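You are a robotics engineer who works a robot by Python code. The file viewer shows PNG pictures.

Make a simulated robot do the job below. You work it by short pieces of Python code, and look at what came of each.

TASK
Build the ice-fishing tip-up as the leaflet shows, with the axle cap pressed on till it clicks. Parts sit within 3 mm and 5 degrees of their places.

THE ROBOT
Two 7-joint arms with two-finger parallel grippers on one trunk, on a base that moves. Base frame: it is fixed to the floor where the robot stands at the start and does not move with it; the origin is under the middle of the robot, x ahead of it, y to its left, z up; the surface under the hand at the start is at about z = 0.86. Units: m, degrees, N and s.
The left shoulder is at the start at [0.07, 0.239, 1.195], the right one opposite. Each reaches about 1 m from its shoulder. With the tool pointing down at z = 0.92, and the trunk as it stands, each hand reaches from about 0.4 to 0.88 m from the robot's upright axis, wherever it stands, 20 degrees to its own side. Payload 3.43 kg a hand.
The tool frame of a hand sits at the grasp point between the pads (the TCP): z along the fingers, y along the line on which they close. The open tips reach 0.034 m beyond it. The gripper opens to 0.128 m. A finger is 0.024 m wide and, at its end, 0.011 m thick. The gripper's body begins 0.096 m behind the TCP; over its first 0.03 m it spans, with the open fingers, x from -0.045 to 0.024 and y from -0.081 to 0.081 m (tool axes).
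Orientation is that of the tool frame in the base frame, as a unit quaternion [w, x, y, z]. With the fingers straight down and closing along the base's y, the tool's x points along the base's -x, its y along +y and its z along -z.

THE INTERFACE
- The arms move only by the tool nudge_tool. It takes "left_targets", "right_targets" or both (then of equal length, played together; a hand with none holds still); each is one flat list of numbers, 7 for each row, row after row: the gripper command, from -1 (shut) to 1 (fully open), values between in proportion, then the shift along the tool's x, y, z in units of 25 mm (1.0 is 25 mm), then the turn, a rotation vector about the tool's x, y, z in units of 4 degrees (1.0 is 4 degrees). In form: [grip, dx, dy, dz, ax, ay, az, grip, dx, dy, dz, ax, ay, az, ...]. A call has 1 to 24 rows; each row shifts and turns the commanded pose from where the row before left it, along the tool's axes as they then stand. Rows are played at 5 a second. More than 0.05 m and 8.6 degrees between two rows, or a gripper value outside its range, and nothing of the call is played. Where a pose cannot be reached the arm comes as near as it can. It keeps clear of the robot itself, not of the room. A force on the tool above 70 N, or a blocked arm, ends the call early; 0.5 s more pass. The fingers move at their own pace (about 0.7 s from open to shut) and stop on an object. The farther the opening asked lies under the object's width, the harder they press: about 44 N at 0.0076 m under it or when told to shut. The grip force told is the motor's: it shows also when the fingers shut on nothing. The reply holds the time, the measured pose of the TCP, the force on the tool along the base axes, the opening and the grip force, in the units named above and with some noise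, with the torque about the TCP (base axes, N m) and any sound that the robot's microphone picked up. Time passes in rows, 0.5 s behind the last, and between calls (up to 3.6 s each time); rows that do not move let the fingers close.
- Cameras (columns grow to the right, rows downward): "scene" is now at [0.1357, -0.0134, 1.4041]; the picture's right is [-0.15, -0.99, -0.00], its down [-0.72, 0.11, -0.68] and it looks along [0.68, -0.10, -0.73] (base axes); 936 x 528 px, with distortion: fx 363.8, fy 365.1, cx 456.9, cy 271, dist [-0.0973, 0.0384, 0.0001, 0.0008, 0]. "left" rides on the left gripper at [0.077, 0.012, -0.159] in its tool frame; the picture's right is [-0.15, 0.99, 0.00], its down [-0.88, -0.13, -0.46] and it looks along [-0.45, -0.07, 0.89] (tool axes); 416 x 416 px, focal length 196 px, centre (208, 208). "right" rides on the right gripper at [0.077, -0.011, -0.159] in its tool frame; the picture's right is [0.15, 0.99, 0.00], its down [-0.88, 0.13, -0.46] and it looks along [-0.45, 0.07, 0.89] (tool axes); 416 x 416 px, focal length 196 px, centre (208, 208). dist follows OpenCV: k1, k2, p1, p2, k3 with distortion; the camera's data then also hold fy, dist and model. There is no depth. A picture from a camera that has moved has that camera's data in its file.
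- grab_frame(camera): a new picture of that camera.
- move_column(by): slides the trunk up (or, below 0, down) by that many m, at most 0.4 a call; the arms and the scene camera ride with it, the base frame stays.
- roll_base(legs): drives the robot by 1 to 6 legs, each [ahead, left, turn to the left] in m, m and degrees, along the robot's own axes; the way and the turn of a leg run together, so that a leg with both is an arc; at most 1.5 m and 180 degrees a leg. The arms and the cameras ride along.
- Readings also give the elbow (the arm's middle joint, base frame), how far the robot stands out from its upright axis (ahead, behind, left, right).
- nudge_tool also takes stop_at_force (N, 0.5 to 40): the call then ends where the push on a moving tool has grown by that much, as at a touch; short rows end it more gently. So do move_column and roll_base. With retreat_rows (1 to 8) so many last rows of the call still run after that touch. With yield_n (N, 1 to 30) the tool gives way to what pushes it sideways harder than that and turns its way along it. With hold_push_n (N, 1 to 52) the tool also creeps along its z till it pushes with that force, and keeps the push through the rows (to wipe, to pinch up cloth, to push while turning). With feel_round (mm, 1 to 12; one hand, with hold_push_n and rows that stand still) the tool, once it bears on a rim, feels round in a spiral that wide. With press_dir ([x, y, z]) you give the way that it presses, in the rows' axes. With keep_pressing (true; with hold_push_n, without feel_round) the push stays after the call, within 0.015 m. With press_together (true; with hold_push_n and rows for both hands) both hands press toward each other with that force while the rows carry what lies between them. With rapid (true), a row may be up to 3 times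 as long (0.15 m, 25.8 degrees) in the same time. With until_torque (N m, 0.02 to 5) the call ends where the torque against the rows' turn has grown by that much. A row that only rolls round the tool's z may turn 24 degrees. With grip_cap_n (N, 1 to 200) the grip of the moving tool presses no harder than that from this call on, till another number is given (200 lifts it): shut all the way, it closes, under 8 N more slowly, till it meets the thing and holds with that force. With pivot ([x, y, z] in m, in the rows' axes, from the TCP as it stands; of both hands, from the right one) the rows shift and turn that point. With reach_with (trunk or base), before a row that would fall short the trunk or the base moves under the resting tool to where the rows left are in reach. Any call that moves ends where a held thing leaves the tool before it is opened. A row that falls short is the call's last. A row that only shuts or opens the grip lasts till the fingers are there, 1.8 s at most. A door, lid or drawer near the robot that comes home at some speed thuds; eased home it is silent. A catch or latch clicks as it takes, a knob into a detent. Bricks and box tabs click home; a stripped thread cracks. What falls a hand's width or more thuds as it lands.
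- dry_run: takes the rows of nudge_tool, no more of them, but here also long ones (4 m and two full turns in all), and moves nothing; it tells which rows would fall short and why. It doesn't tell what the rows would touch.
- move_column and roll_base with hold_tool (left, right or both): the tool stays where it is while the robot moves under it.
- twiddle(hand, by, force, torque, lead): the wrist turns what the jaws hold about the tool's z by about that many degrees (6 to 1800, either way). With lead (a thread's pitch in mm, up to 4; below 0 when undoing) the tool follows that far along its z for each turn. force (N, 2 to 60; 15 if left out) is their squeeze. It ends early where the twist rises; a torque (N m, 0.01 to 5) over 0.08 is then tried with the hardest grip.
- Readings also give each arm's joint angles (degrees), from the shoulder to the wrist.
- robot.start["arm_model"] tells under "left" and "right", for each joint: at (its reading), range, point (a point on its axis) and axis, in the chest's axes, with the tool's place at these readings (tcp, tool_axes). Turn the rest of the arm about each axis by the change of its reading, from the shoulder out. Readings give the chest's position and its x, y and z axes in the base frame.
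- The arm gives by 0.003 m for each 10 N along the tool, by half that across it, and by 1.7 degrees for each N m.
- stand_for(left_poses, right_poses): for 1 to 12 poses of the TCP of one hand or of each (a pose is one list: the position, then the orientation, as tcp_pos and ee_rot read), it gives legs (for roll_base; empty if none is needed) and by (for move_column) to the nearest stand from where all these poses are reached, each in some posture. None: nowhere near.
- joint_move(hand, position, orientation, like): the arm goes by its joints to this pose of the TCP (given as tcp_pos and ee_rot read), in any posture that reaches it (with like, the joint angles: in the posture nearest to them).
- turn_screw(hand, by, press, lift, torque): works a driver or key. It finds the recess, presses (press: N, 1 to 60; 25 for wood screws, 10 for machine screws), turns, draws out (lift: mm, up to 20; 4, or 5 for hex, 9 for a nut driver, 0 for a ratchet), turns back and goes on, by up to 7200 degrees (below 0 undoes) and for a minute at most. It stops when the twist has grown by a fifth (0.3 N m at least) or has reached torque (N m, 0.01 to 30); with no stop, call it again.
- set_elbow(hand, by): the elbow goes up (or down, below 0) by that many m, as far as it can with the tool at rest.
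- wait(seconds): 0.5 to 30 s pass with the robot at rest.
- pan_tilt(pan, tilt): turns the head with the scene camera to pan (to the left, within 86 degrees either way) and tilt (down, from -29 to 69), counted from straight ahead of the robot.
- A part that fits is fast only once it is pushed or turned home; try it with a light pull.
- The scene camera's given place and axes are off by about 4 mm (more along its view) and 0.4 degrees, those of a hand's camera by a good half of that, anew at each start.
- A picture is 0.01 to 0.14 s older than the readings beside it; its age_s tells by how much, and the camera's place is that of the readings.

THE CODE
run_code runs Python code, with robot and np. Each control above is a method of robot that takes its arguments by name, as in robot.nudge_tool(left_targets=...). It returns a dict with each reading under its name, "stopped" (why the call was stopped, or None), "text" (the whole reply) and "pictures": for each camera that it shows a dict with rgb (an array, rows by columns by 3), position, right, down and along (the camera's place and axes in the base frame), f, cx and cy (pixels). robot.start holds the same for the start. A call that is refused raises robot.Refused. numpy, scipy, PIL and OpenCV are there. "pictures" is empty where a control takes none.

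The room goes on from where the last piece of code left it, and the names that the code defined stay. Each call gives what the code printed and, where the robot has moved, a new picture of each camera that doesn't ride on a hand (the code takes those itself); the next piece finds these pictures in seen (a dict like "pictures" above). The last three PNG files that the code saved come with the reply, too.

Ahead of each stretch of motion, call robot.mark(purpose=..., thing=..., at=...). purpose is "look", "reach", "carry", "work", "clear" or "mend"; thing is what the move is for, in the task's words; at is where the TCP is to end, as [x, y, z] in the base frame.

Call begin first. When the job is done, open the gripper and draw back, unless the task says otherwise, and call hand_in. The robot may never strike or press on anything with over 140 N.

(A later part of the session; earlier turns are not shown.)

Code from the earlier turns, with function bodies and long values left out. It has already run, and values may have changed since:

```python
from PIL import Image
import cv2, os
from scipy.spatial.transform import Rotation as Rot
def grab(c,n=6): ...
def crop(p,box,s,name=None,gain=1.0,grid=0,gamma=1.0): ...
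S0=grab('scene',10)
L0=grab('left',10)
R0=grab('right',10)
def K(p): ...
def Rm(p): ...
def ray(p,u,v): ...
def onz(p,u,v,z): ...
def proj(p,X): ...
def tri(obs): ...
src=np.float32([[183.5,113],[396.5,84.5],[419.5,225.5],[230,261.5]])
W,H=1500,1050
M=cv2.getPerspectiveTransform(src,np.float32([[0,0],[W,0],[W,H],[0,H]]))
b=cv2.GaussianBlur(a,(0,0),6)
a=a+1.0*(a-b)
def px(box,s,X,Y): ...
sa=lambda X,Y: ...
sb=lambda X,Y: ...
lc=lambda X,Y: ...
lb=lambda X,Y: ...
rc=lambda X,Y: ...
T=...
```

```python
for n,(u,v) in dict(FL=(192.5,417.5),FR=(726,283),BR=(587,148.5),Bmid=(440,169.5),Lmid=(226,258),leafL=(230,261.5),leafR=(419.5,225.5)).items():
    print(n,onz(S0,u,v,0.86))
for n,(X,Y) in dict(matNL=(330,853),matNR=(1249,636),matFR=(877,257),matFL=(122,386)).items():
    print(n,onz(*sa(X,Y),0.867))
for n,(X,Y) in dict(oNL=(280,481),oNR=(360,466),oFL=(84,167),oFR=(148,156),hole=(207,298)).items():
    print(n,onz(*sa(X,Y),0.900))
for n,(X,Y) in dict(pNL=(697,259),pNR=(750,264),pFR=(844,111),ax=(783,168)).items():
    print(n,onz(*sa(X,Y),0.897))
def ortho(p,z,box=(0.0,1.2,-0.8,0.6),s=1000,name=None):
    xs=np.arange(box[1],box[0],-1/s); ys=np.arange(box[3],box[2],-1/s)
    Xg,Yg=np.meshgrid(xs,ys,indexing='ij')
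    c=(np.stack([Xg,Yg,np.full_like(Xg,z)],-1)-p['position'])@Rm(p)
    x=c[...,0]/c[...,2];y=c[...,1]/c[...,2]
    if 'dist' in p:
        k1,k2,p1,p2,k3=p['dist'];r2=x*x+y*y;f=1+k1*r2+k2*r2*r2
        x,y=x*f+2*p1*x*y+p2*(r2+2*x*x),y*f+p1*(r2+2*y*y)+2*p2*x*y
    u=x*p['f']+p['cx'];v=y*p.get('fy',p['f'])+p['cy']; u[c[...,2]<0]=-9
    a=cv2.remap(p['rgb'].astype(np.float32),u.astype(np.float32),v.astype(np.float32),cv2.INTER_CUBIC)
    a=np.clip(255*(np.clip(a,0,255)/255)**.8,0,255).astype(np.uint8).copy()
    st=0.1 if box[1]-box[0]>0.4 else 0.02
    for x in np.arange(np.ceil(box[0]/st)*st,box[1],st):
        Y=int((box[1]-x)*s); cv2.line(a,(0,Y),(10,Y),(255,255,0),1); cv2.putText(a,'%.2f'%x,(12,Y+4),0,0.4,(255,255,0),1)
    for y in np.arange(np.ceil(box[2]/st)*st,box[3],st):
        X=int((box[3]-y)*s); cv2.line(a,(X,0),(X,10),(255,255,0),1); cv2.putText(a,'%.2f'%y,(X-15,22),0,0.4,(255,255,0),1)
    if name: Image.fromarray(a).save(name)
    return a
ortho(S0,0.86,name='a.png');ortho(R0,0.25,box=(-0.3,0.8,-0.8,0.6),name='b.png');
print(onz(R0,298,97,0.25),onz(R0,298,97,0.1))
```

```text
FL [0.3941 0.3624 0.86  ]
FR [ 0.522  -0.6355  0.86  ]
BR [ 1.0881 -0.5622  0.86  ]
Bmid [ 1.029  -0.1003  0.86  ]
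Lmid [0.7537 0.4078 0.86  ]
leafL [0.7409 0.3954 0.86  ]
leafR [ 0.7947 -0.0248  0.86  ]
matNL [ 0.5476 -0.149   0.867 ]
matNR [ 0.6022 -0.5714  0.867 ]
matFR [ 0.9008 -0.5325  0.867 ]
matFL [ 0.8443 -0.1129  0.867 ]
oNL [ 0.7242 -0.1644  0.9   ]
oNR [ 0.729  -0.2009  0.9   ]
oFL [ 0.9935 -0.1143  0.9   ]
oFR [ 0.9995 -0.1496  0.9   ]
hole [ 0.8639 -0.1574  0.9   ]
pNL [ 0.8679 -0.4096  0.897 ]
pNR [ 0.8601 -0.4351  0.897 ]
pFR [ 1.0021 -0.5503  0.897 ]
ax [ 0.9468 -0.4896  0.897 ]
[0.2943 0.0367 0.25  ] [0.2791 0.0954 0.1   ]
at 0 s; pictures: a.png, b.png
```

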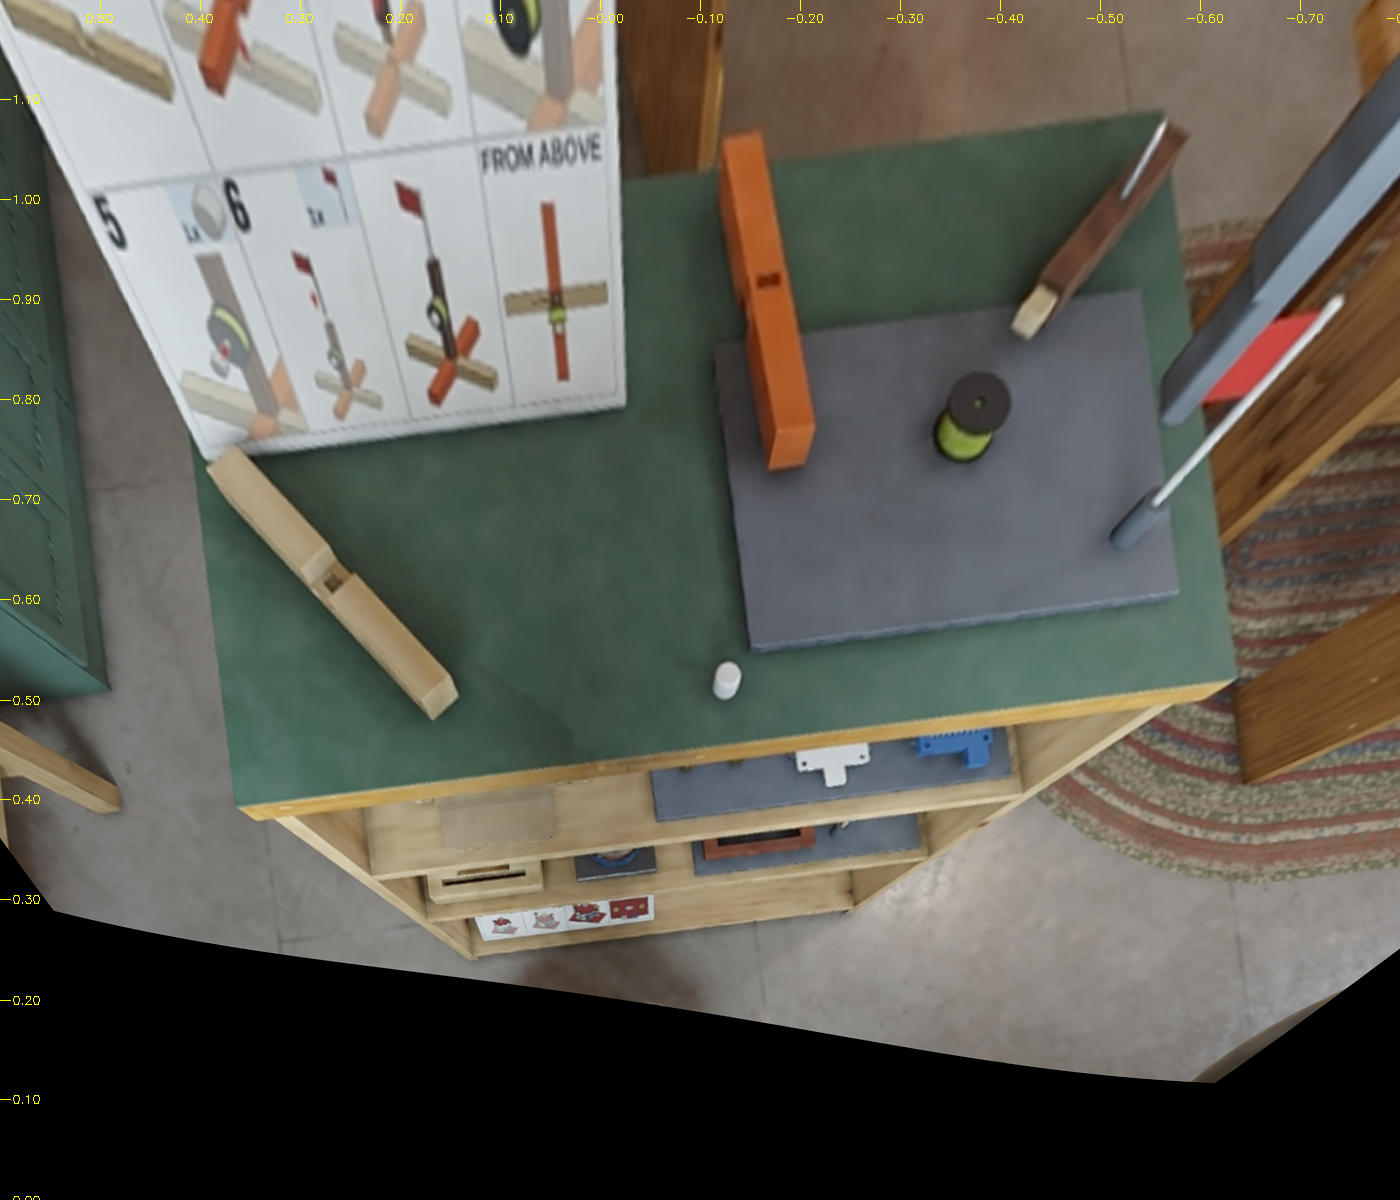

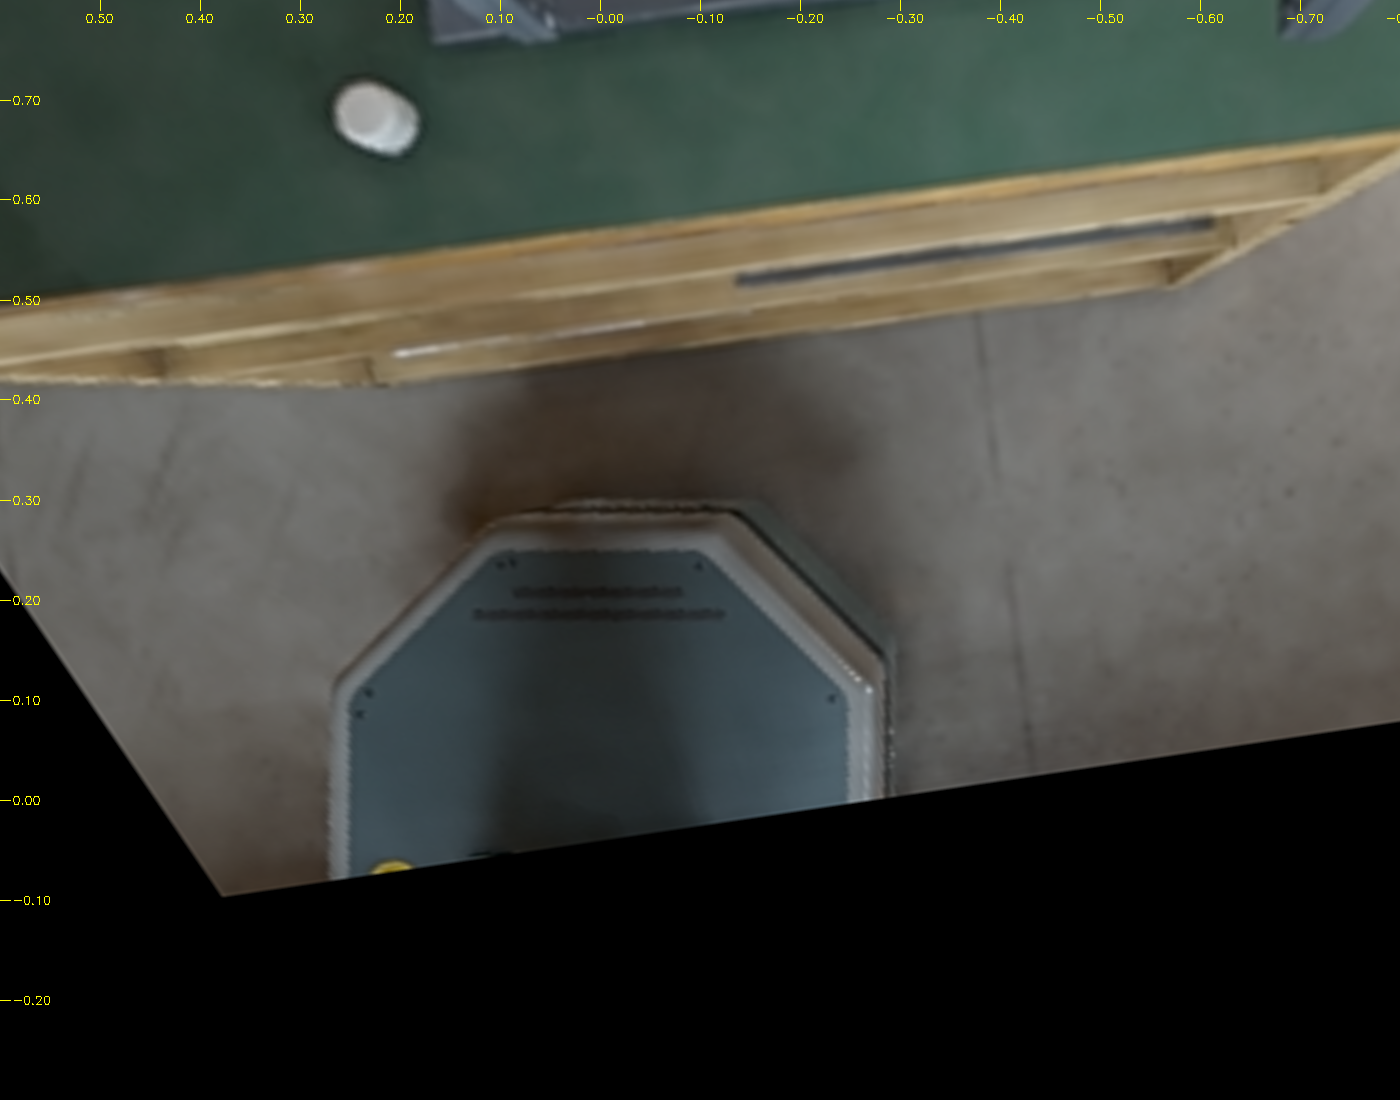

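```python
AM=robot.start['arm_model']
def q2R(q): return Rot.from_quat([q[1],q[2],q[3],q[0]]).as_matrix()
def R2q(R):
    q=Rot.from_matrix(R).as_quat(); return [float(q[3]),float(q[0]),float(q[1]),float(q[2])]
def fk(h,q):
    m=AM[h]; R=np.eye(3); t=np.zeros(3); pts=[];axs=[]
    for i in range(7):
        p=np.array(m['point'][i]);a=np.array(m['axis'][i]);a=a/np.linalg.norm(a)
        pts.append(R@p+t);axs.append(R@a)
        Ri=Rot.from_rotvec(a*np.radians(q[i]-m['at'][i])).as_matrix()
        t=t+R@(p-Ri@p);R=R@Ri
    TA=np.array(m['tool_axes']).T
    return R@np.array(m['tcp'])+t,R@TA,np.array(pts),np.array(axs)
for h in ['left','right']:
    p,R,pts,_=fk(h,robot.start[h+'_joint angles'])
    C=np.array(robot.start['chest axes']).T;c=np.array(robot.start['chest position'])
    print(h,C@p+c,robot.start[h+'_tcp_pos'],C@pts[3]+c,robot.start[h+'_elbow'], C.T@p+c)
def toolR(head,pitch,roll=0):
    # pitch 0: fingers down, camera toward -head; pitch 90: fingers along head, camera below
    R0=np.array([[-1,0,0],[0,1,0],[0,0,-1.]]).T
    return Rot.from_euler('z',head,degrees=True).as_matrix()@Rot.from_euler('y',-pitch,degrees=True).as_matrix()@R0@Rot.from_euler('z',roll,degrees=True).as_matrix()
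print(toolR(0,90))
print(robot.dry_run(right_targets=[1,0,0,1,0,0,0]))
print(robot.stand_for(right_poses=[[0.95,-0.495,0.897]+R2q(toolR(-41.5,0))]))
print(proj(S0,R0['position']))
crop(S0,(620,0,936,220),4,'a.png',grid=20)
```

```text
left [0.661  0.1746 1.2112] [0.6673, 0.174, 1.2074] [0.4546 0.3983 1.2994] [0.4547, 0.3981, 1.2983] [0.6609 0.1746 1.2162]
right [ 0.4719 -0.3672  1.1601] [0.4765, -0.3681, 1.1568] [ 0.2878 -0.6065  1.2429] [0.289, -0.608, 1.2409] [ 0.4722 -0.3673  1.1646]
[[-0.  0.  1.]
 [ 0.  1.  0.]
 [-1.  0. -0.]]
{'stopped': None, 'text': 'every row is in reach', 'every row is in reach': '', 'pictures': {}}
{'stopped': None, 'text': 'legs: [[0.15, -0.225, 0.0], [0.0, 0.0, 30.0]]\nby: 0.0', 'legs': [[0.15, -0.225, 0.0], [0.0, 0.0, 30.0]], 'by': 0.0, 'pictures': {}}
[[852.7379  59.2366]]
at 0 s; pictures: scene, a.png
```

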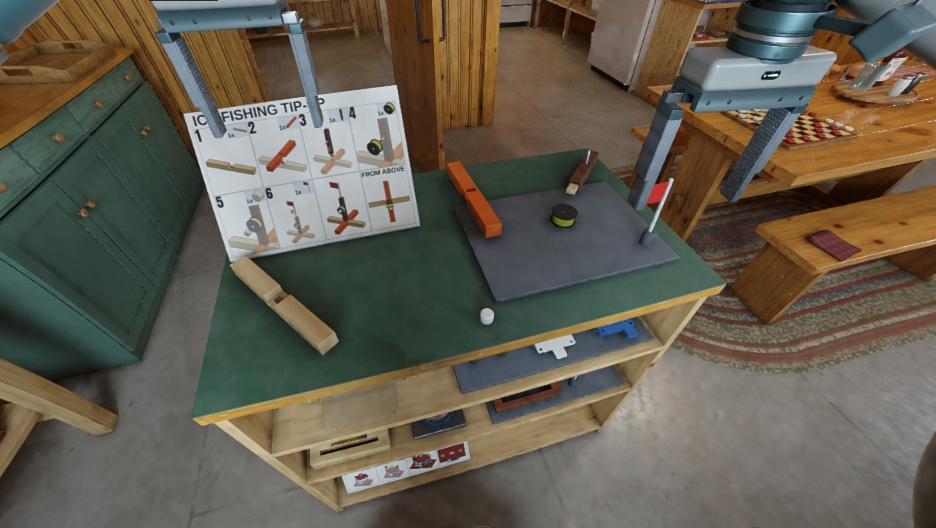

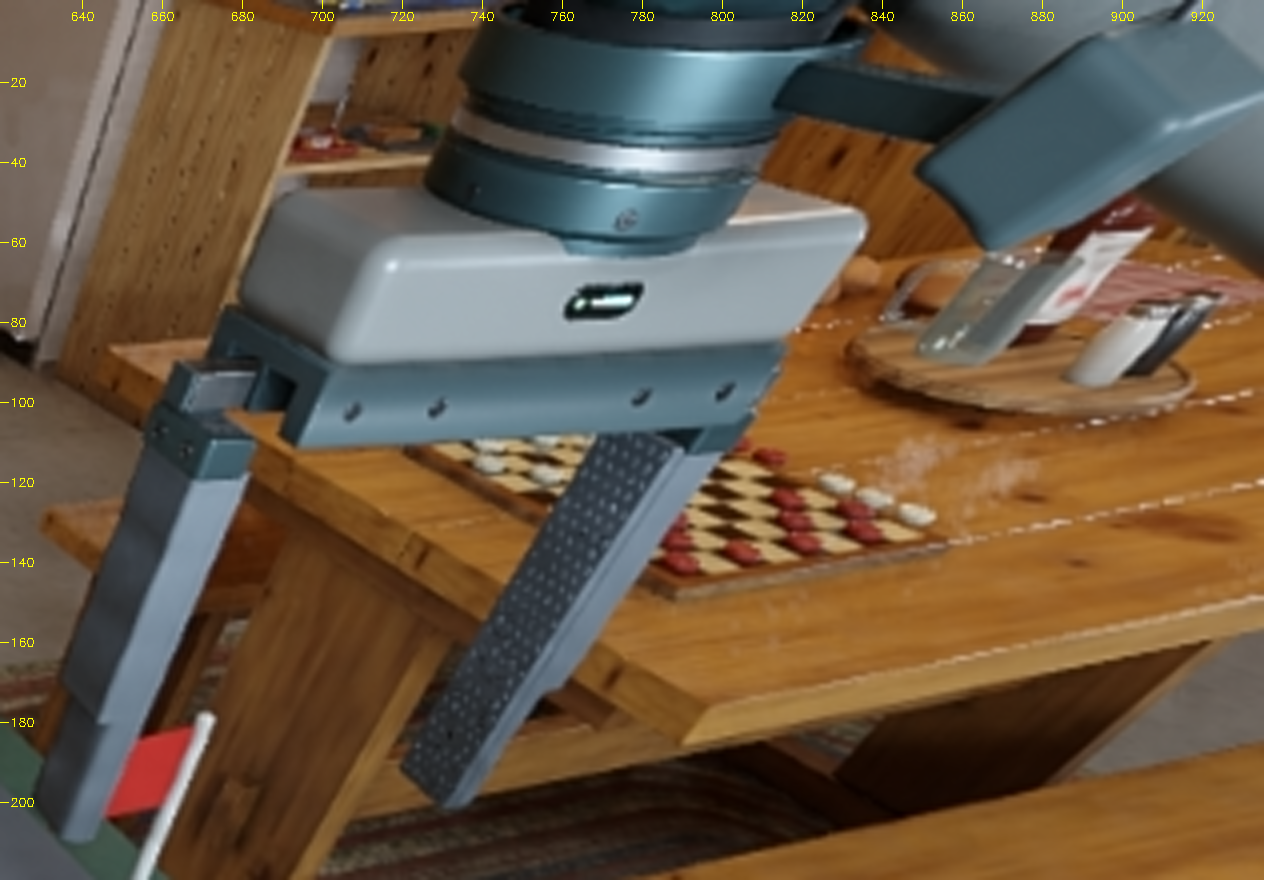

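```python
from scipy.optimize import least_squares
def Rz(a): return Rot.from_euler('z',a,degrees=True).as_matrix()
def ik(h,p,R,stand,q0,elz=None,w=0.0005):
    x,y,hd,zc=stand; B=Rz(hd); c=np.array([x,y,zc])+B@np.array([0.009,0,-0.005])
    pc=B.T@(np.array(p)-c);Rc=B.T@R
    rg=np.array(AM[h]['range'])
    def f(q):
        P,RR,pts,_=fk(h,q)
        r=[*(P-pc)*10,*Rot.from_matrix(RR@Rc.T).as_rotvec()*3]
        if elz is not None: r.append((pts[3][2]+c[2]-elz)*0.1)
        else: r+=list((q-q0)*w*0.1)
        return r
    s=least_squares(f,np.clip(q0,rg[:,0]+.1,rg[:,1]-.1),bounds=(rg[:,0],rg[:,1]),x_scale=50,max_nfev=80)
    P,RR,pts,_=fk(h,s.x)
    err=(np.linalg.norm(P-pc),np.degrees(np.linalg.norm(Rot.from_matrix(RR@Rc.T).as_rotvec())))
    return s.x,err,(B@pts.T).T+c
def show(n,h,p,R,stand,q0,elz=None):
    q,e,pts=ik(h,p,R,stand,np.array(q0,float),elz)
    print('%-14s'%n,np.round(q).astype(int),'err %.3f %.1f'%e,'elb',np.round(pts[3],2),'wr',np.round(pts[5],2)); return q
def u(a): return np.array([np.cos(np.radians(a)),np.sin(np.radians(a)),0])
Z=np.array([0,0,1.])
qL=robot.start['left_joint angles'];qR=robot.start['right_joint angles']
for stand in [(0.12,-0.17,20,1.195)]:
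  for hh in [97,75]:
    print(stand,hh)
    Cb=np.array([0.605,0.06,0])
    q=show('orange pick','right',[0.82,-0.165,0.90],toolR(10,0),stand,qR)
    q=show('orange place','right',Cb-0.042*u(hh)+0.897*Z,toolR(hh,0),stand,q)
    for roll in [0,180]:
        q1=show('post pick %d'%roll,'right',[0.955,-0.498,0.898],toolR(-41.5,0,roll),stand,np.array(qR)+[0,0,0,0,0,0,-roll])
        for ez in [1.1,1.2,1.3]:
            q2=show(' place','right',Cb-0.02*u(hh)+1.005*Z,toolR(hh,90,roll),stand,np.array([70,50,-60,90,0,-60,0 if roll==0 else 150]),ez)
    show('left top','left',Cb+1.07*Z,toolR(hh-90,0),stand,qL)
    show('left wood pick','left',[0.604,0.254,0.897],toolR(42.8,0),stand,qL)
```

```text
(0.12, -0.17, 20, 1.195) 97
orange pick    [ 79  38 -81  91  81 -92  62] err 0.000 0.0 elb [ 0.68 -0.47  1.13] wr [ 0.82 -0.17  1.14]
orange place   [ 80  16 -87 106  81 -92  12] err 0.000 0.0 elb [ 0.69 -0.31  1.12] wr [0.61 0.02 1.13]
post pick 0    [ 79  56 -80  59  85 -88  64] err 0.000 0.0 elb [ 0.63 -0.6   1.15] wr [ 0.95 -0.5   1.13]
 place         [  58   44  -81  120  164   -3 -100] err 0.000 0.0 elb [ 0.63 -0.53  1.02] wr [ 0.64 -0.19  1.01]
 place         [  58   44  -81  120  164   -3 -100] err 0.000 0.0 elb [ 0.63 -0.53  1.02] wr [ 0.64 -0.19  1.01]
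 place         [  58   44  -81  120  164   -3 -100] err 0.000 0.0 elb [ 0.63 -0.53  1.02] wr [ 0.64 -0.19  1.01]
post pick 180  [  79   56  -80   59   85  -88 -116] err 0.000 0.0 elb [ 0.63 -0.6   1.15] wr [ 0.95 -0.5   1.13]
 place         [ 58  44 -81 120 164  -3  80] err 0.000 0.0 elb [ 0.63 -0.53  1.02] wr [ 0.64 -0.19  1.  ]
 place         [ 58  44 -81 120 164  -3  80] err 0.000 0.0 elb [ 0.63 -0.53  1.02] wr [ 0.64 -0.19  1.  ]
 place         [ 58  44 -81 120 164  -3  80] err 0.000 0.0 elb [ 0.63 -0.53  1.02] wr [ 0.64 -0.19  1.01]
left top       [  92   22  -75  107   97 -105   73] err 0.000 0.0 elb [0.45 0.34 1.22] wr [0.6  0.06 1.31]
left wood pick [ 76  43 -80 104  81 -94  83] err 0.000 0.0 elb [0.33 0.44 1.12] wr [0.6  0.25 1.13]
(0.12, -0.17, 20, 1.195) 75
orange pick    [ 79  38 -81  91  81 -92  62] err 0.000 0.0 elb [ 0.68 -0.47  1.13] wr [ 0.82 -0.17  1.14]
orange place   [ 79  15 -87 108  81 -94  37] err 0.000 0.0 elb [ 0.69 -0.3   1.12] wr [0.59 0.02 1.13]
post pick 0    [ 79  56 -80  59  85 -88  64] err 0.000 0.0 elb [ 0.63 -0.6   1.15] wr [ 0.95 -0.5   1.13]
 place         [  77   39 -112  133  -42  -47  109] err 0.000 0.0 elb [ 0.68 -0.48  1.1 ] wr [ 0.54 -0.19  1.01]
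 place         [  94   29 -135  133  -49  -62  128] err 0.000 0.0 elb [ 0.7  -0.41  1.2 ] wr [ 0.54 -0.19  1.01]
 place         [ 103   20 -147  133  -50  -73  138] err 0.000 0.0 elb [ 0.7  -0.35  1.26] wr [ 0.54 -0.19  1.01]
post pick 180  [  79   56  -80   59   85  -88 -116] err 0.000 0.0 elb [ 0.63 -0.6   1.15] wr [ 0.95 -0.5   1.13]
 place         [ 13  16 -29 133  40 -44 172] err 0.000 0.0 elb [ 0.42 -0.42  0.79] wr [ 0.54 -0.19  1.  ]
 place         [ 13  16 -29 133  40 -44 172] err 0.000 0.0 elb [ 0.42 -0.42  0.79] wr [ 0.54 -0.19  1.  ]
 place         [ 13  16 -29 133  40 -44 172] err 0.000 0.0 elb [ 0.42 -0.42  0.79] wr [ 0.54 -0.19  1.  ]
left top       [  92   22  -74  107   97 -106   52] err 0.000 0.0 elb [0.45 0.34 1.21] wr [0.6  0.06 1.31]
left wood pick [ 76  43 -80 104  81 -94  83] err 0.000 0.0 elb [0.33 0.44 1.12] wr [0.6  0.25 1.13]
at 0 s; pictures: none, as the robot has not moved
```

```python
r=robot.grab_frame(camera='left'); print([k for k in r], r['text'][:600])
for c in ['left','right','scene']:
    ps=[robot.grab_frame(camera=c)['pictures'][c] for i in range(8)]
    print(c,np.std([p['position'] for p in ps],0)*1000,np.std([p['along'] for p in ps],0)*57.3)
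for h,p in [('left',L0),('right',R0)]:
    R=q2R(robot.start[h+'_ee_rot']);t=np.array(robot.start[h+'_tcp_pos'])
    print(h,R.T@(p['position']-t),'\n',(R.T@Rm(p)).T)
def draw_pts(p,a,box,s,X,col=(0,255,255)):
    for U,V in proj(p,X): cv2.circle(a,(int((U-box[0]+.5)*s),int((V-box[1]+.5)*s)),2,col,-1)
outs=[]
for h,p in [('left',L0),('right',R0)]:
    R=q2R(robot.start[h+'_ee_rot']);t=np.array(robot.start[h+'_tcp_pos'])
    X=np.array([[x,sy*(0.064+d),z] for x in(-.012,.012) for sy in(-1,1) for d in (0,0.011) for z in (0.034,0,-0.03)])@R.T+t
    box=(90,150,330,260);a=crop(p,box,5,gamma=.7);draw_pts(p,a,box,5,X);outs.append(a)
    box=(140,0,360,150) if h=='left' else (610,70,830,220)
    b=crop(S0,box,5,gamma=.8);draw_pts(S0,b,box,5,X);Image.fromarray(b).save(h+'.png')
Image.fromarray(np.vstack(outs)).save('a.png')
```

```text
['stopped', 'text', 'taken', 'pictures'] taken
left [0. 0. 0.] [0. 0. 0.]
right [0. 0. 0.] [0. 0. 0.]
scene [0. 0. 0.] [0. 0. 0.]
left [ 0.0757  0.0112 -0.1595] 
 [[-0.1474  0.9891 -0.0006]
 [-0.8797 -0.1314 -0.457 ]
 [-0.452  -0.0668  0.8895]]
right [ 0.0749 -0.0119 -0.1594] 
 [[ 0.147   0.9891 -0.0011]
 [-0.8798  0.1302 -0.4571]
 [-0.452   0.0682  0.8894]]
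at 0 s; pictures: left.png, right.png, a.png
```

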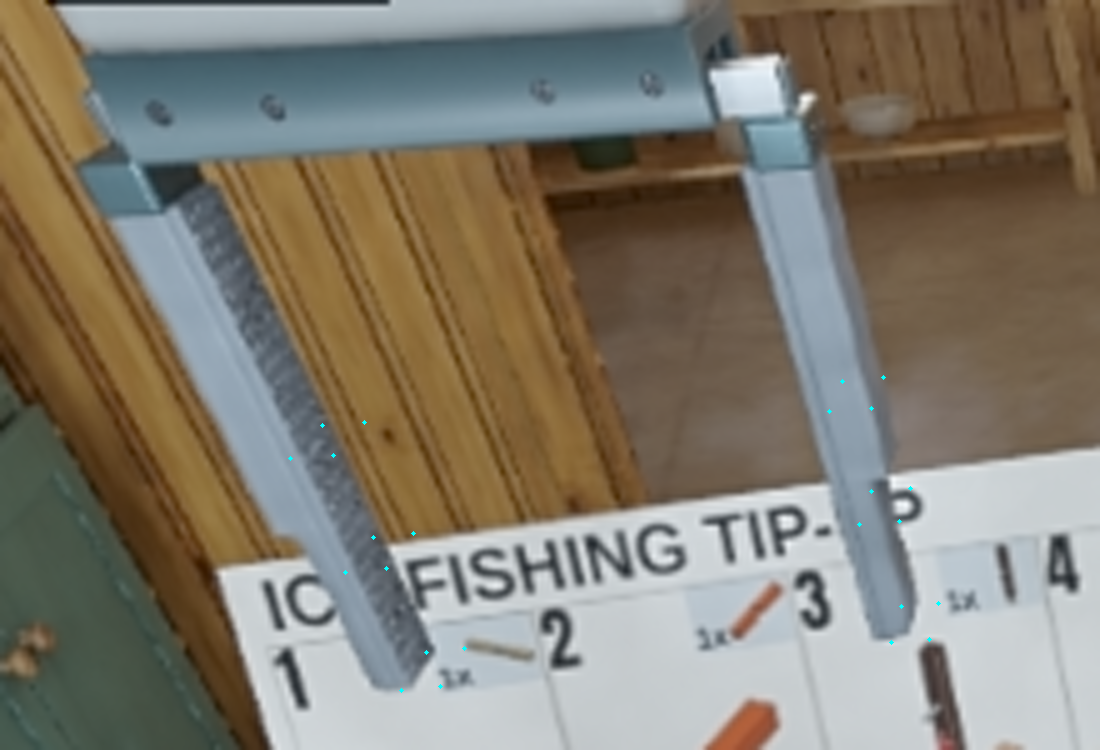

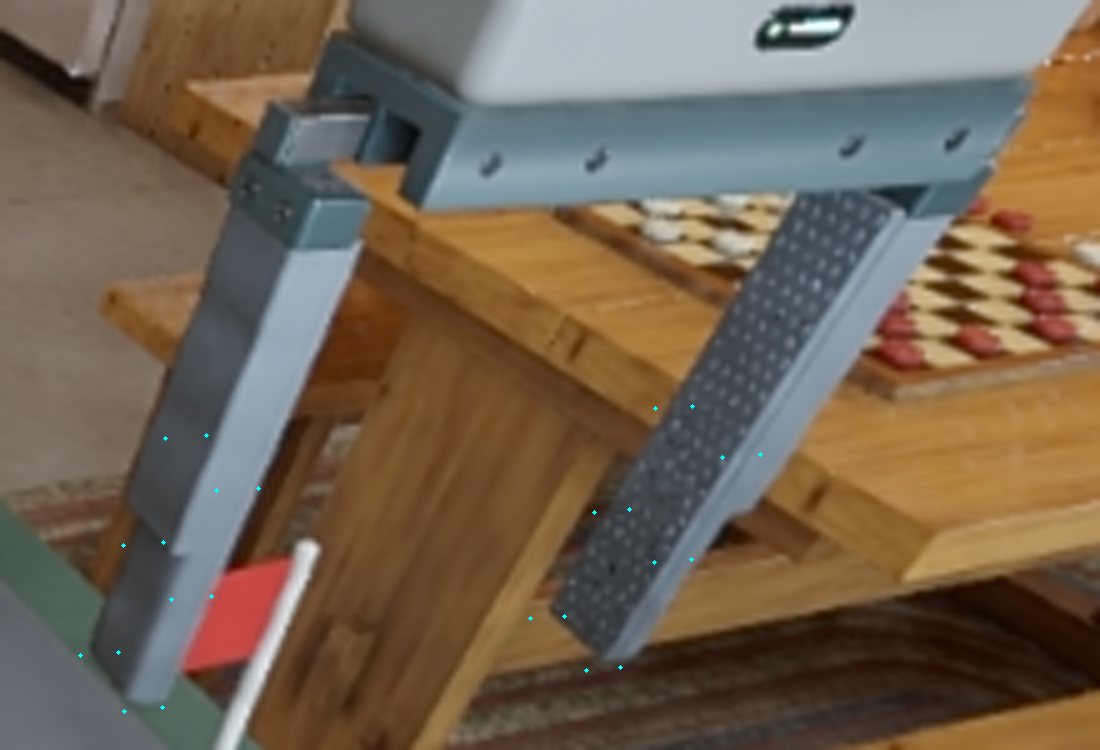

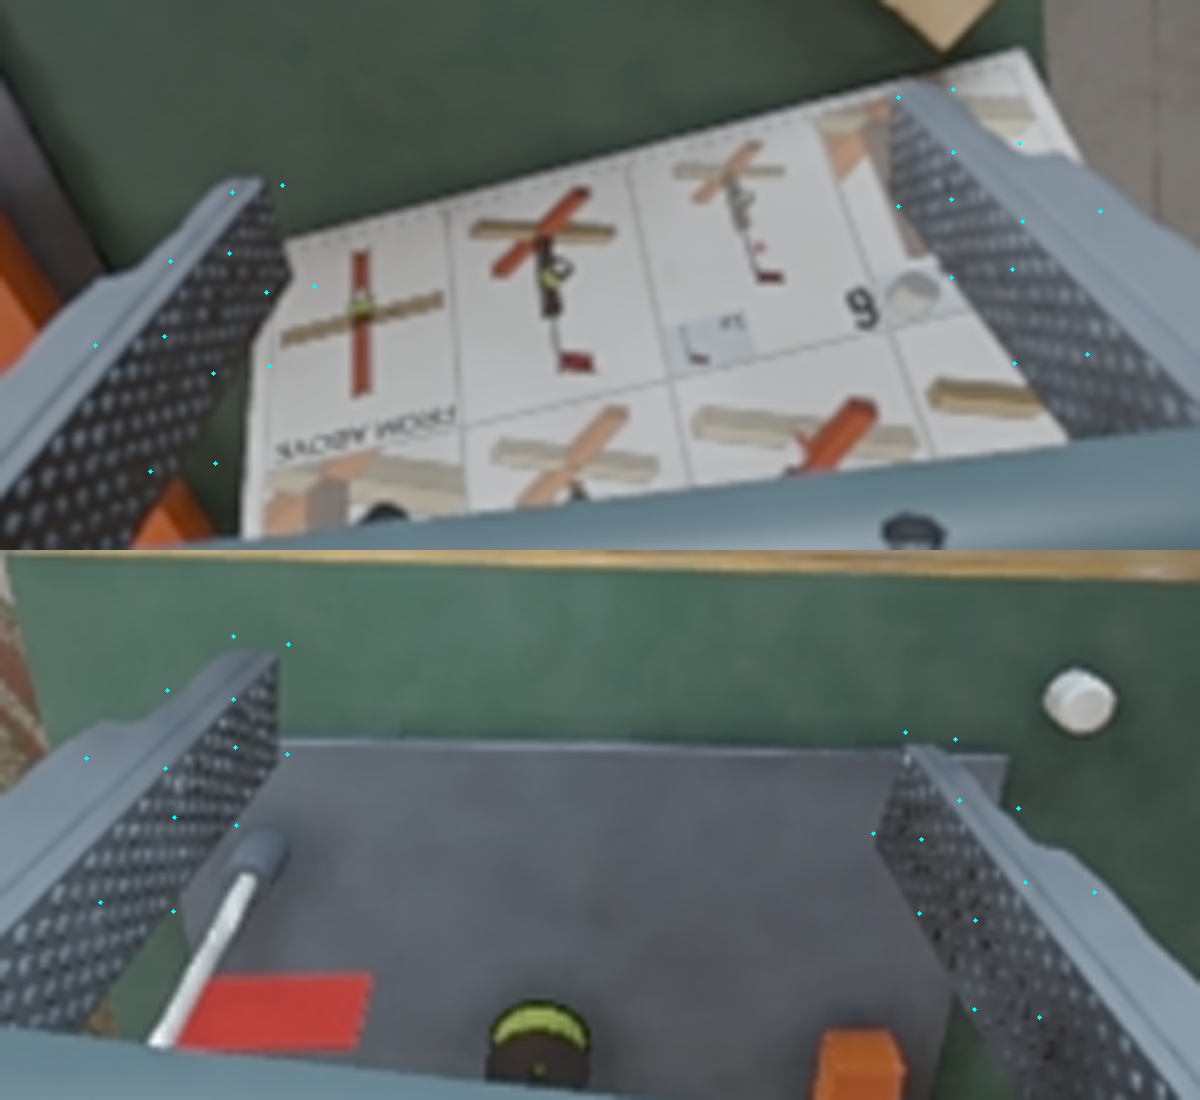

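```python
lib = r'''
import numpy as np, cv2
from scipy.spatial.transform import Rotation as Rot
from scipy.optimize import least_squares
from scipy.ndimage import map_coordinates, gaussian_filter1d
from PIL import Image
def rv(v):
    return cv2.Rodrigues(np.asarray(v,float))[0]
def rect(x0,x1,y0,y1,z):
    c=[(x0,y0,z),(x1,y0,z),(x1,y1,z),(x0,y1,z)]
    return [('l',c[i],c[(i+1)%4]) for i in range(4)]
def boxe(lo,hi):
    e=rect(lo[0],hi[0],lo[1],hi[1],lo[2])+rect(lo[0],hi[0],lo[1],hi[1],hi[2])
    return e+[('l',(x,y,lo[2]),(x,y,hi[2])) for x in(lo[0],hi[0]) for y in(lo[1],hi[1])]
def cyle(c0,c1,r,ends=(1,1)):
    e=[('s',c0,c1,r,1),('s',c0,c1,r,-1)]
    ax=np.subtract(c1,c0)
    if ends[0]: e.append(('c',c0,ax,r))
    if ends[1]: e.append(('c',c1,ax,r))
    return e
def prism(prof,w):
    e=[];n=len(prof)
    for i in range(n):
        a,b=prof[i],prof[(i+1)%n]
        for s in(-w/2,w/2): e.append(('l',(a[0],s,a[1]),(b[0],s,b[1])))
        e.append(('l',(a[0],-w/2,a[1]),(a[0],w/2,a[1])))
    return e
def shape(k,D,w=None):
    if k=='wood':
        L,W,H,N=D['wL']/2,D['wW'],D['bH'],D['wN']/2
        e=prism([(-L,0),(L,0),(L,H),(N,H),(N,H/2),(-N,H/2),(-N,H),(-L,H)],W)+rect(-D['mA']/2,D['mA']/2,-D['mB']/2,D['mB']/2,H/2)
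        s=[('b',(-L,-W/2,0),(L,W/2,H/2)),('b',(-L,-W/2,0),(-N,W/2,H)),('b',(N,-W/2,0),(L,W/2,H))]
    if k=='orange':
        L,W,H,N=D['oL']/2,D['oW'],D['bH'],D['wN']/2
        e=prism([(-L,H),(L,H),(L,0),(N,0),(N,H/2),(-N,H/2),(-N,0),(-L,0)],W)+rect(-D['mB']/2,D['mB']/2,-D['mA']/2,D['mA']/2,H)
        s=[('b',(-L,-W/2,H/2),(L,W/2,H)),('b',(-L,-W/2,0),(-N,W/2,H)),('b',(N,-W/2,0),(L,W/2,H))]
    if k=='post':  # origin at shoulder, z up, axle along -x
        a,b,L=D['pX']/2,D['pY']/2,D['pL'];ta,tb,tl=D['tB']/2,D['tA']/2,D['tL']
        c0,c1=(-a,0,D['aZ']),(-a-D['aL'],0,D['aZ'])
        e=boxe((-a,-b,0),(a,b,L))+boxe((-ta,-tb,-tl),(ta,tb,0))+cyle(c0,c1,D['aR'])
        s=[('b',(-a,-b,0),(a,b,L)),('b',(-ta,-tb,-tl),(ta,tb,0.002)),('y',c0,c1,D['aR'])]
    if k=='spool':
        R,H,t=D['sR'],D['sH'],D['sT']
        e=[('c',(0,0,H),(0,0,1),R),('c',(0,0,0),(0,0,1),R),('c',(0,0,H),(0,0,1),D['sh'])]
        s=[('y',(0,0,0),(0,0,t),R),('y',(0,0,H-t),(0,0,H),R),('y',(0,0,0),(0,0,H),R*0.85)]
    if k=='cap':
        e=cyle((0,0,0),(0,0,D['cH']),D['cR']);s=[('y',(0,0,0),(0,0,D['cH']),D['cR'])]
    if k=='flag':  # origin rod top, cloth along +x
        r=D['fR'];z1=-D['fZ'];z0=z1-D['fH'];x1=D['fW']
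        e=cyle((0,0,-D['fL']),(0,0,0),r)+[('l',(r,0,z1),(x1,0,z1)),('l',(x1,0,z1),(x1,0,z0)),('l',(x1,0,z0),(r,0,z0))]
        s=[('y',(0,0,-D['fL']),(0,0,0),r),('b',(0,-.0008,z0),(x1,.0008,z1))]
    if k=='holder':
        e=cyle((0,0,0),(0,0,D['hH']),D['hR']);s=[('y',(0,0,0),(0,0,D['hH']),D['hR'])]
    if k=='table':
        e=rect(0,D['TX'],-D['TY']/2,D['TY']/2,0);s=[('b',(0,-D['TY']/2,-0.02),(D['TX'],D['TY']/2,0))]
    if k=='mat':
        e=rect(-D['MX']/2,D['MX']/2,-D['MY']/2,D['MY']/2,0);s=[('b',(-D['MX']/2,-D['MY']/2,-0.006),(D['MX']/2,D['MY']/2,0))]
    if k=='leaf':
        e=rect(0,D['LX'],-D['LY']/2,D['LY']/2,0);s=[('b',(0,-D['LY']/2,-0.002),(D['LX'],D['LY']/2,0))]
    if k=='hand':
        e=[];s=[('b',(-.046,-.085,-.30),(.027,.085,-.094)),('b',(.02,-.035,-.21),(.115,.035,-.163))];x=D['gx'];z=D['gz']
        for g in(-1,1):
            y=g*(w/2+D['gy'])
            e+=[('l',(-x,y,-.06),(-x,y,z)),('l',(-x,y,z),(x,y,z)),('l',(x,y,z),(x,y,-.06))]
            lo,hi=sorted((y,y+g*.012));s.append(('b',(-.0125,lo,-.1),(.0125,hi,.0345)))
            lo,hi=sorted((y,y+g*.019));s.append(('b',(-.0125,lo,-.1),(.0125,hi,.002)))
    return e,s
def epts(e,t,cam):
    if e[0]=='l':
        a=np.array(e[1],float);b=np.array(e[2],float);return a+t[:,None]*(b-a)
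    if e[0]=='c':
        ax=np.array(e[2],float);ax/=np.linalg.norm(ax);p=np.cross(ax,[0,1,0]);p/=np.linalg.norm(p);q=np.cross(ax,p)
        return np.array(e[1])+e[3]*(np.cos(2*np.pi*t)[:,None]*p+np.sin(2*np.pi*t)[:,None]*q)
    a=np.array(e[1],float);b=np.array(e[2],float);ax=(b-a)/np.linalg.norm(b-a);v=cam-a;v=v-ax*(v@ax);d=np.linalg.norm(v);v/=d
    c=min(e[3]/d,.99);o=e[3]*(c*v+e[4]*np.sqrt(1-c*c)*np.cross(ax,v))
    return a+o+t[:,None]*(b-a)
def hits(sol,o,P,m):
    d=P-o;Ln=np.linalg.norm(d,axis=1);d=d/Ln[:,None];d=np.where(abs(d)<1e-9,1e-9,d)
    if sol[0]=='b':
        lo=np.array(sol[1])+m;hi=np.array(sol[2])-m
        t0=(lo-o)/d;t1=(hi-o)/d;tn=np.minimum(t0,t1).max(1);tf=np.maximum(t0,t1).min(1)
    else:
        a=np.array(sol[1],float);b=np.array(sol[2],float);H=np.linalg.norm(b-a);ax=(b-a)/H;oo=o-a
        oz=oo@ax;dz=d@ax;dz=np.where(abs(dz)<1e-9,1e-9,dz);op=oo-oz*ax;dp=d-dz[:,None]*ax
        A=(dp*dp).sum(1)+1e-12;B=dp@op;C=op@op-(sol[3]-m)**2;ds=B*B-A*C;sq=np.sqrt(np.maximum(ds,0))
        t0=(m-oz)/dz;t1=(H-m-oz)/dz
        tn=np.maximum((-B-sq)/A,np.minimum(t0,t1));tf=np.minimum((-B+sq)/A,np.maximum(t0,t1));tf=np.where(ds>0,tf,-1)
    return (tf>tn)&(tf>0)&(tn<Ln)&(tn>0)
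def pj(p,Rc,c,X):
    Y=(X-c)@Rc;zz=np.maximum(Y[:,2],1e-3);x=Y[:,0]/zz;y=Y[:,1]/zz
    if 'dist' in p:
        k1,k2,p1,p2,k3=p['dist'];r2=x*x+y*y;f=1+k1*r2+k2*r2*r2
        x,y=x*f+2*p1*x*y+p2*(r2+2*x*x),y*f+p1*(r2+2*y*y)+2*p2*x*y
    return np.stack([x*p['f']+p['cx']-.5,y*p.get('fy',p['f'])+p['cy']-.5],1)
def Rm(p):
    M=np.array([p['right'],p['down'],p['along']]).T
    U,_,V=np.linalg.svd(M); return U@V
class Fit:
    # V: parameter values; views: dict(p,cam,id,objs=[(kind,posefn,width,use)])
    def __init__(s): s.V={};s.views={};s.prior={}
    def add(s,name,val,sig):
        for i,(v,g) in enumerate(zip(np.atleast_1d(val),np.broadcast_to(sig,np.shape(np.atleast_1d(val))))):
            k=name if np.ndim(val)==0 else name+str(i);s.V[k]=float(v);s.prior[k]=(float(v),float(g))
    def vec(s,n,k=6,V=None):
        V=V or s.V;return np.array([V[n+str(i)] for i in range(k)])
    def cam(s,vw,V=None):
        V=V or s.V;p=vw['p'];R=vw['R'];o=s.vec('cam_'+vw['cam'],6,V)
        c=p['position']+R@o[:3];R=R@rv(o[3:])
        if 'err' in vw and vw['err']+'0' in V:
            e=s.vec(vw['err'],6,V);E=rv(e[3:]);c=vw['piv']+E@(c-vw['piv'])+e[:3];R=E@R
        return R,c
    def pic(s,name):
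        vw=s.views[name];R,c=s.cam(vw);p=dict(vw['p']);p.update(position=c,right=R[:,0],down=R[:,1],along=R[:,2],cx=p['cx']-.5,cy=p['cy']-.5);return p
    def measure(s,name,rng=3,thr=5,step=2.0):
        vw=s.views[name];p=vw['p'];Rc,c=s.cam(vw);img=p['rgb'];Hh,Ww=img.shape[:2];ob=[]
        for k,fn,w,use in vw['objs']:
            R,t=fn(s.V);e,so=shape(k,s.V,w);ob.append((R,t,e,so,use,k))
        out=[];allv=[]
        for oi,(R,t,es,so,use,k) in enumerate(ob):
            cl=R.T@(c-t)
            for ei,e in enumerate(es):
                tt=np.linspace(0,1,17);X=epts(e,tt,cl)@R.T+t
                if ((X-c)@Rc[:,2]).max()<0.02: continue
                Lp=min(np.linalg.norm(np.diff(pj(p,Rc,c,X),axis=0),axis=1).sum(),900)
                if Lp<3: continue
                st=step*(3 if k in('table','mat','leaf') else 1)
                n=max(int(Lp/st),2);mg=0 if e[0]=='c' else min(1.5/Lp,.35)
                tt=mg+(np.arange(n)+.5)/n*(1-2*mg);X=epts(e,tt,cl)@R.T+t
                uv=pj(p,Rc,c,X);T=pj(p,Rc,c,epts(e,tt+1e-3,cl)@R.T+t)-uv;T/=np.linalg.norm(T,axis=1)[:,None]+1e-12
                ok=((X-c)@Rc[:,2]>0.02)&(uv[:,0]>3)&(uv[:,0]<Ww-4)&(uv[:,1]>3)&(uv[:,1]<Hh-4)
                for oj,(R2,t2,_,so2,_,k2) in enumerate(ob):
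                    m=0.00025 if oj==oi else(-0.0015 if k2=='hand' else 0.0003)
                    for sol in so2: ok&=~hits(sol,R2.T@(c-t2),(X-t2)@R2,m)
                if not ok.any(): continue
                allv.append((oi,ei,tt[ok],uv[ok],T[ok],use))
        if not allv: vw['m']=[];vw['vis']=np.zeros((0,2));return
        vw['vis']=np.vstack([a[3] for a in allv])
        for ai,(oi,ei,tt,uv,T,use) in enumerate(allv):
            if not use: continue
            N=np.stack([-T[:,1],T[:,0]],1);ds=np.arange(-rng-1.5,rng+1.51,.25);G=0
            ok=np.ones(len(tt),bool)
            for aj,b in enumerate(allv):
                if aj==ai: continue
                dd=uv[:,None]-b[3][None];dn=abs((dd*N[:,None]).sum(2));dt=abs((dd*T[:,None]).sum(2));par=abs(T@b[4].T)
                ok&=~((dn<vw.get('sep',2.0))&(dn>0.35)&(dt<2.5)&(par>.85)).any(1)
            pr=0
            for o in(-.7,0,.7):
                Q=uv[:,None]+ds[None,:,None]*N[:,None]+o*T[:,None]
                pr=pr+np.stack([map_coordinates(vw['spl'][ch],[Q[...,1],Q[...,0]],order=3,prefilter=False,mode='nearest') for ch in range(3)],-1)/3
            g=np.linalg.norm(gaussian_filter1d(pr,1.6,axis=1,order=1),axis=2)*4
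            pk=np.zeros_like(g,bool);pk[:,1:-1]=(g[:,1:-1]>g[:,:-2])&(g[:,1:-1]>=g[:,2:]);pk&=abs(ds)[None]<=rng
            sc=np.where(pk,g*np.exp(-.5*(ds/(rng*.8))**2),0);j=np.clip(sc.argmax(1),1,len(ds)-2);i=np.arange(len(j))
            a,b,cc=g[i,j-1],g[i,j],g[i,j+1];d=ds[j]+.25*.5*(a-cc)/np.minimum(a-2*b+cc,-1e-9)
            ok&=(sc.max(1)>0)&(b>thr)
            if ok.any(): out.append((oi,ei,tt[ok],uv[ok]+d[ok,None]*N[ok],N[ok],np.minimum(b[ok]/20,1)*use))
        vw['m']=out
    def addview(s,name,p,cam,objs,**kw):
        from scipy.ndimage import spline_filter
        s.views[name]=dict(p=p,cam=cam,objs=objs,R=Rm(p),spl=[spline_filter(p['rgb'][...,c].astype(float)) for c in range(3)],pts=[],m=[],**kw)
    def resv(s,name,V):
        vw=s.views[name];Rc,c=s.cam(vw,V);cache={};X=[];r=[np.zeros(0)]
        for oi,ei,tt,uv,N,w in vw['m']:
            if oi not in cache:
                k,fn,wd,use=vw['objs'][oi];R,t=fn(V);cache[oi]=(R,t,shape(k,V,wd)[0],R.T@(c-t))
            R,t,es,cl=cache[oi];X.append(epts(es[ei],tt,cl)@R.T+t)
        if X:
            uv=np.vstack([m[3] for m in vw['m']]);N=np.vstack([m[4] for m in vw['m']]);w=np.concatenate([m[5] for m in vw['m']])
            r.append(((pj(vw['p'],Rc,c,np.vstack(X))-uv)*N).sum(1)*w)
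        for fn,uv,w in vw['pts']: r.append((pj(vw['p'],Rc,c,np.array([fn(V)]))[0]-uv)*w)
        return np.concatenate(r)
    def solve(s,names,free,rngs=(4,3,2,1.5),remeasure=None,quiet=False):
        class Tr(dict):
            def __getitem__(d,k): d.used.add(k);return dict.__getitem__(d,k)
        keys=[k for k in s.V if any(k==f or (k[:-1]==f and k[-1].isdigit()) for f in free) and s.prior[k][1]>0]
        mu=np.array([s.prior[k][0] for k in keys]);sg=np.array([s.prior[k][1] for k in keys])
        for rng in rngs:
            for n in (names if remeasure is None else remeasure): s.measure(n,rng)
            Js=[];rs=[]
            for n in names:
                V=Tr(s.V);V.used=set();r=s.resv(n,V);J=np.zeros((len(r),len(keys)))
                for j,k in enumerate(keys):
                    if k in V.used:
                        V2=dict(s.V);V2[k]+=1e-5;J[:,j]=(s.resv(n,V2)-r)/1e-5
                Js.append(J);rs.append(r)
            J=np.vstack(Js);r=np.concatenate(rs);x=np.array([s.V[k] for k in keys]);dx=np.zeros(len(keys))
            for it in range(12):
                e=r+J@dx;w=1/(1+(e/(0.25*max(rng,1.5)))**2)/0.7**2
                A=(J*w[:,None]).T@J+np.diag(1/sg**2);dx=-np.linalg.solve(A,(J*w[:,None]).T@r+(x-mu)/sg**2)
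            for k,v in zip(keys,x+dx): s.V[k]=float(v)
        s.sd=dict(zip(keys,np.sqrt(np.diag(np.linalg.inv(A)))))
        if not quiet:
            for n in names:
                r=s.resv(n,s.V);print(n,len(r),'med %.2f'%np.median(abs(r)) if len(r) else '',end='; ')
            print()
    def rep(s,*ns):
        for n in ns:
            if n in s.V: print('%s %.2f(%.2f)'%(n,s.V[n]*1e3,s.sd.get(n,0)*1e3),end='; ')
            else:
                v=s.vec(n);d=np.array([s.sd.get(n+str(i),0) for i in range(6)]);k=np.array([1e3]*3+[57.296]*3)
                print('\n',n,np.round(v*k,2),'sd',np.round(d*k,2),end='')
        print()
    def draw(s,name,box=None,sc=3,out=None,gamma=.75):
        vw=s.views[name];img=vw['p']['rgb'];box=box or (0,0,img.shape[1],img.shape[0]);s0=vw['m'];s.measure(name,1.5,step=2.0);vis=vw['vis'];vw['m']=s0
        a=255*(np.clip(img,0,255)/255)**gamma;a=cv2.resize(a[box[1]:box[3],box[0]:box[2]].astype(np.float32),None,fx=sc,fy=sc,interpolation=cv2.INTER_CUBIC)
        a=np.clip(a,0,255).astype(np.uint8).copy()
        for U,W in vis: cv2.circle(a,(int((U-box[0]+.5)*sc),int((W-box[1]+.5)*sc)),1,(0,255,255),-1)
        if out: Image.fromarray(a).save(out)
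        return a
'''
open('vis.py','w').write(lib); exec(lib)
F=Fit()
for k,v in dict(wL=.30,wW=.036,bH=.03,wN=.037,mA=.02,mB=.014,oL=.28,oW=.036,pX=.028,pY=.028,pL=.175,tA=.02,tB=.014,tL=.028,aZ=.10,aL=.038,aR=.003,sR=.025,sH=.028,sT=.003,sh=.004,cH=.018,cR=.01,fR=.004,fZ=.005,fH=.04,fW=.06,fL=.17,hH=.04,hR=.012).items(): F.add(k,v,0.01 if v>.05 else 0.003)
for k,v in dict(TX=.57,TY=1.005,MX=.30,MY=.425,LX=.3,LY=.424).items(): F.add(k,v,0.02)
F.add('gx',.012,.0005);F.add('gz',.034,.0005);F.add('gy',0.,.0005)
F.add('cam_scene',np.zeros(6),[.004,.004,.006,.007,.007,.007])
for c in['left','right']: F.add('cam_'+c,np.zeros(6),[.0023]*3+[.004]*3)
# pose: x,y,z, roll,pitch,yaw (zyx), optional base rotation
def pose(n,B=np.eye(3)):
    def f(V):
        return rv([0,0,V[n+'5']])@rv([0,V[n+'4'],0])@rv([V[n+'3'],0,0])@B,np.array([V[n+'0'],V[n+'1'],V[n+'2']])
    return f
def ontable(n,dz=None):
    def f(V): return rv([0,0,V[n+'5']]),np.array([V[n+'0'],V[n+'1'],V['table2'] if dz is None else V[dz]])
    return f
rad=np.radians
def addpose(n,x,y,z,yaw,pitch=0,roll=0,sig=(.02,.02,.01,.03,.05,.1)): F.add(n,[x,y,z,rad(roll),rad(pitch),rad(yaw)],sig)
addpose('table',.458,-.1365,.86,7.3,sig=(.02,.02,.005,0,0,.05))
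addpose('mat',.724,-.3415,.866,7.3,sig=(.02,.02,.005,0,0,.05))
addpose('wood',.604,.254,.86,42.8,sig=(.02,.02,0,0,0,.05))
addpose('orange',.864,-.157,.868,10.3,2.3)
addpose('post',.862,-.421,.882,-41.5,2.3)
addpose('spool',.7527,-.3553,.866,0,sig=(.02,.02,0,0,0,0))
addpose('cap',.5162,-.1267,.86,0,sig=(.02,.02,0,0,0,0))
addpose('holder',.65,-.5088,.866,0,sig=(.02,.02,0,0,0,0))
Blie=rv([0,np.pi/2,0])
print(Blie)
# leaflet and flag first guesses
print('flagtop',tri([sa(1207,243),sa(1207,243)]) if 0 else [ (z,onz(*sa(1207,243),z)) for z in (1.02,1.04,1.06)])
print([ (z,onz(S0,183.5,113,z),onz(S0,396.5,84.5,z)) for z in (1.08,1.11,1.14)])
```

```text
[[ 0.  0.  1.]
 [ 0.  1.  0.]
 [-1.  0.  0.]]
flagtop [(1.02, array([ 0.6764, -0.5247,  1.02  ])), (1.04, array([ 0.6482, -0.498 ,  1.04  ])), (1.06, array([ 0.6201, -0.4714,  1.06  ]))]
[(1.08, array([1.0111, 0.4812, 1.08  ]), array([ 1.077 , -0.0049,  1.08  ])), (1.11, array([0.93  , 0.4354, 1.11  ]), array([ 0.9899, -0.0057,  1.11  ])), (1.14, array([0.849 , 0.3897, 1.14  ]), array([ 0.9028, -0.0065,  1.14  ]))]
at 0 s; pictures: none, as the robot has not moved
```

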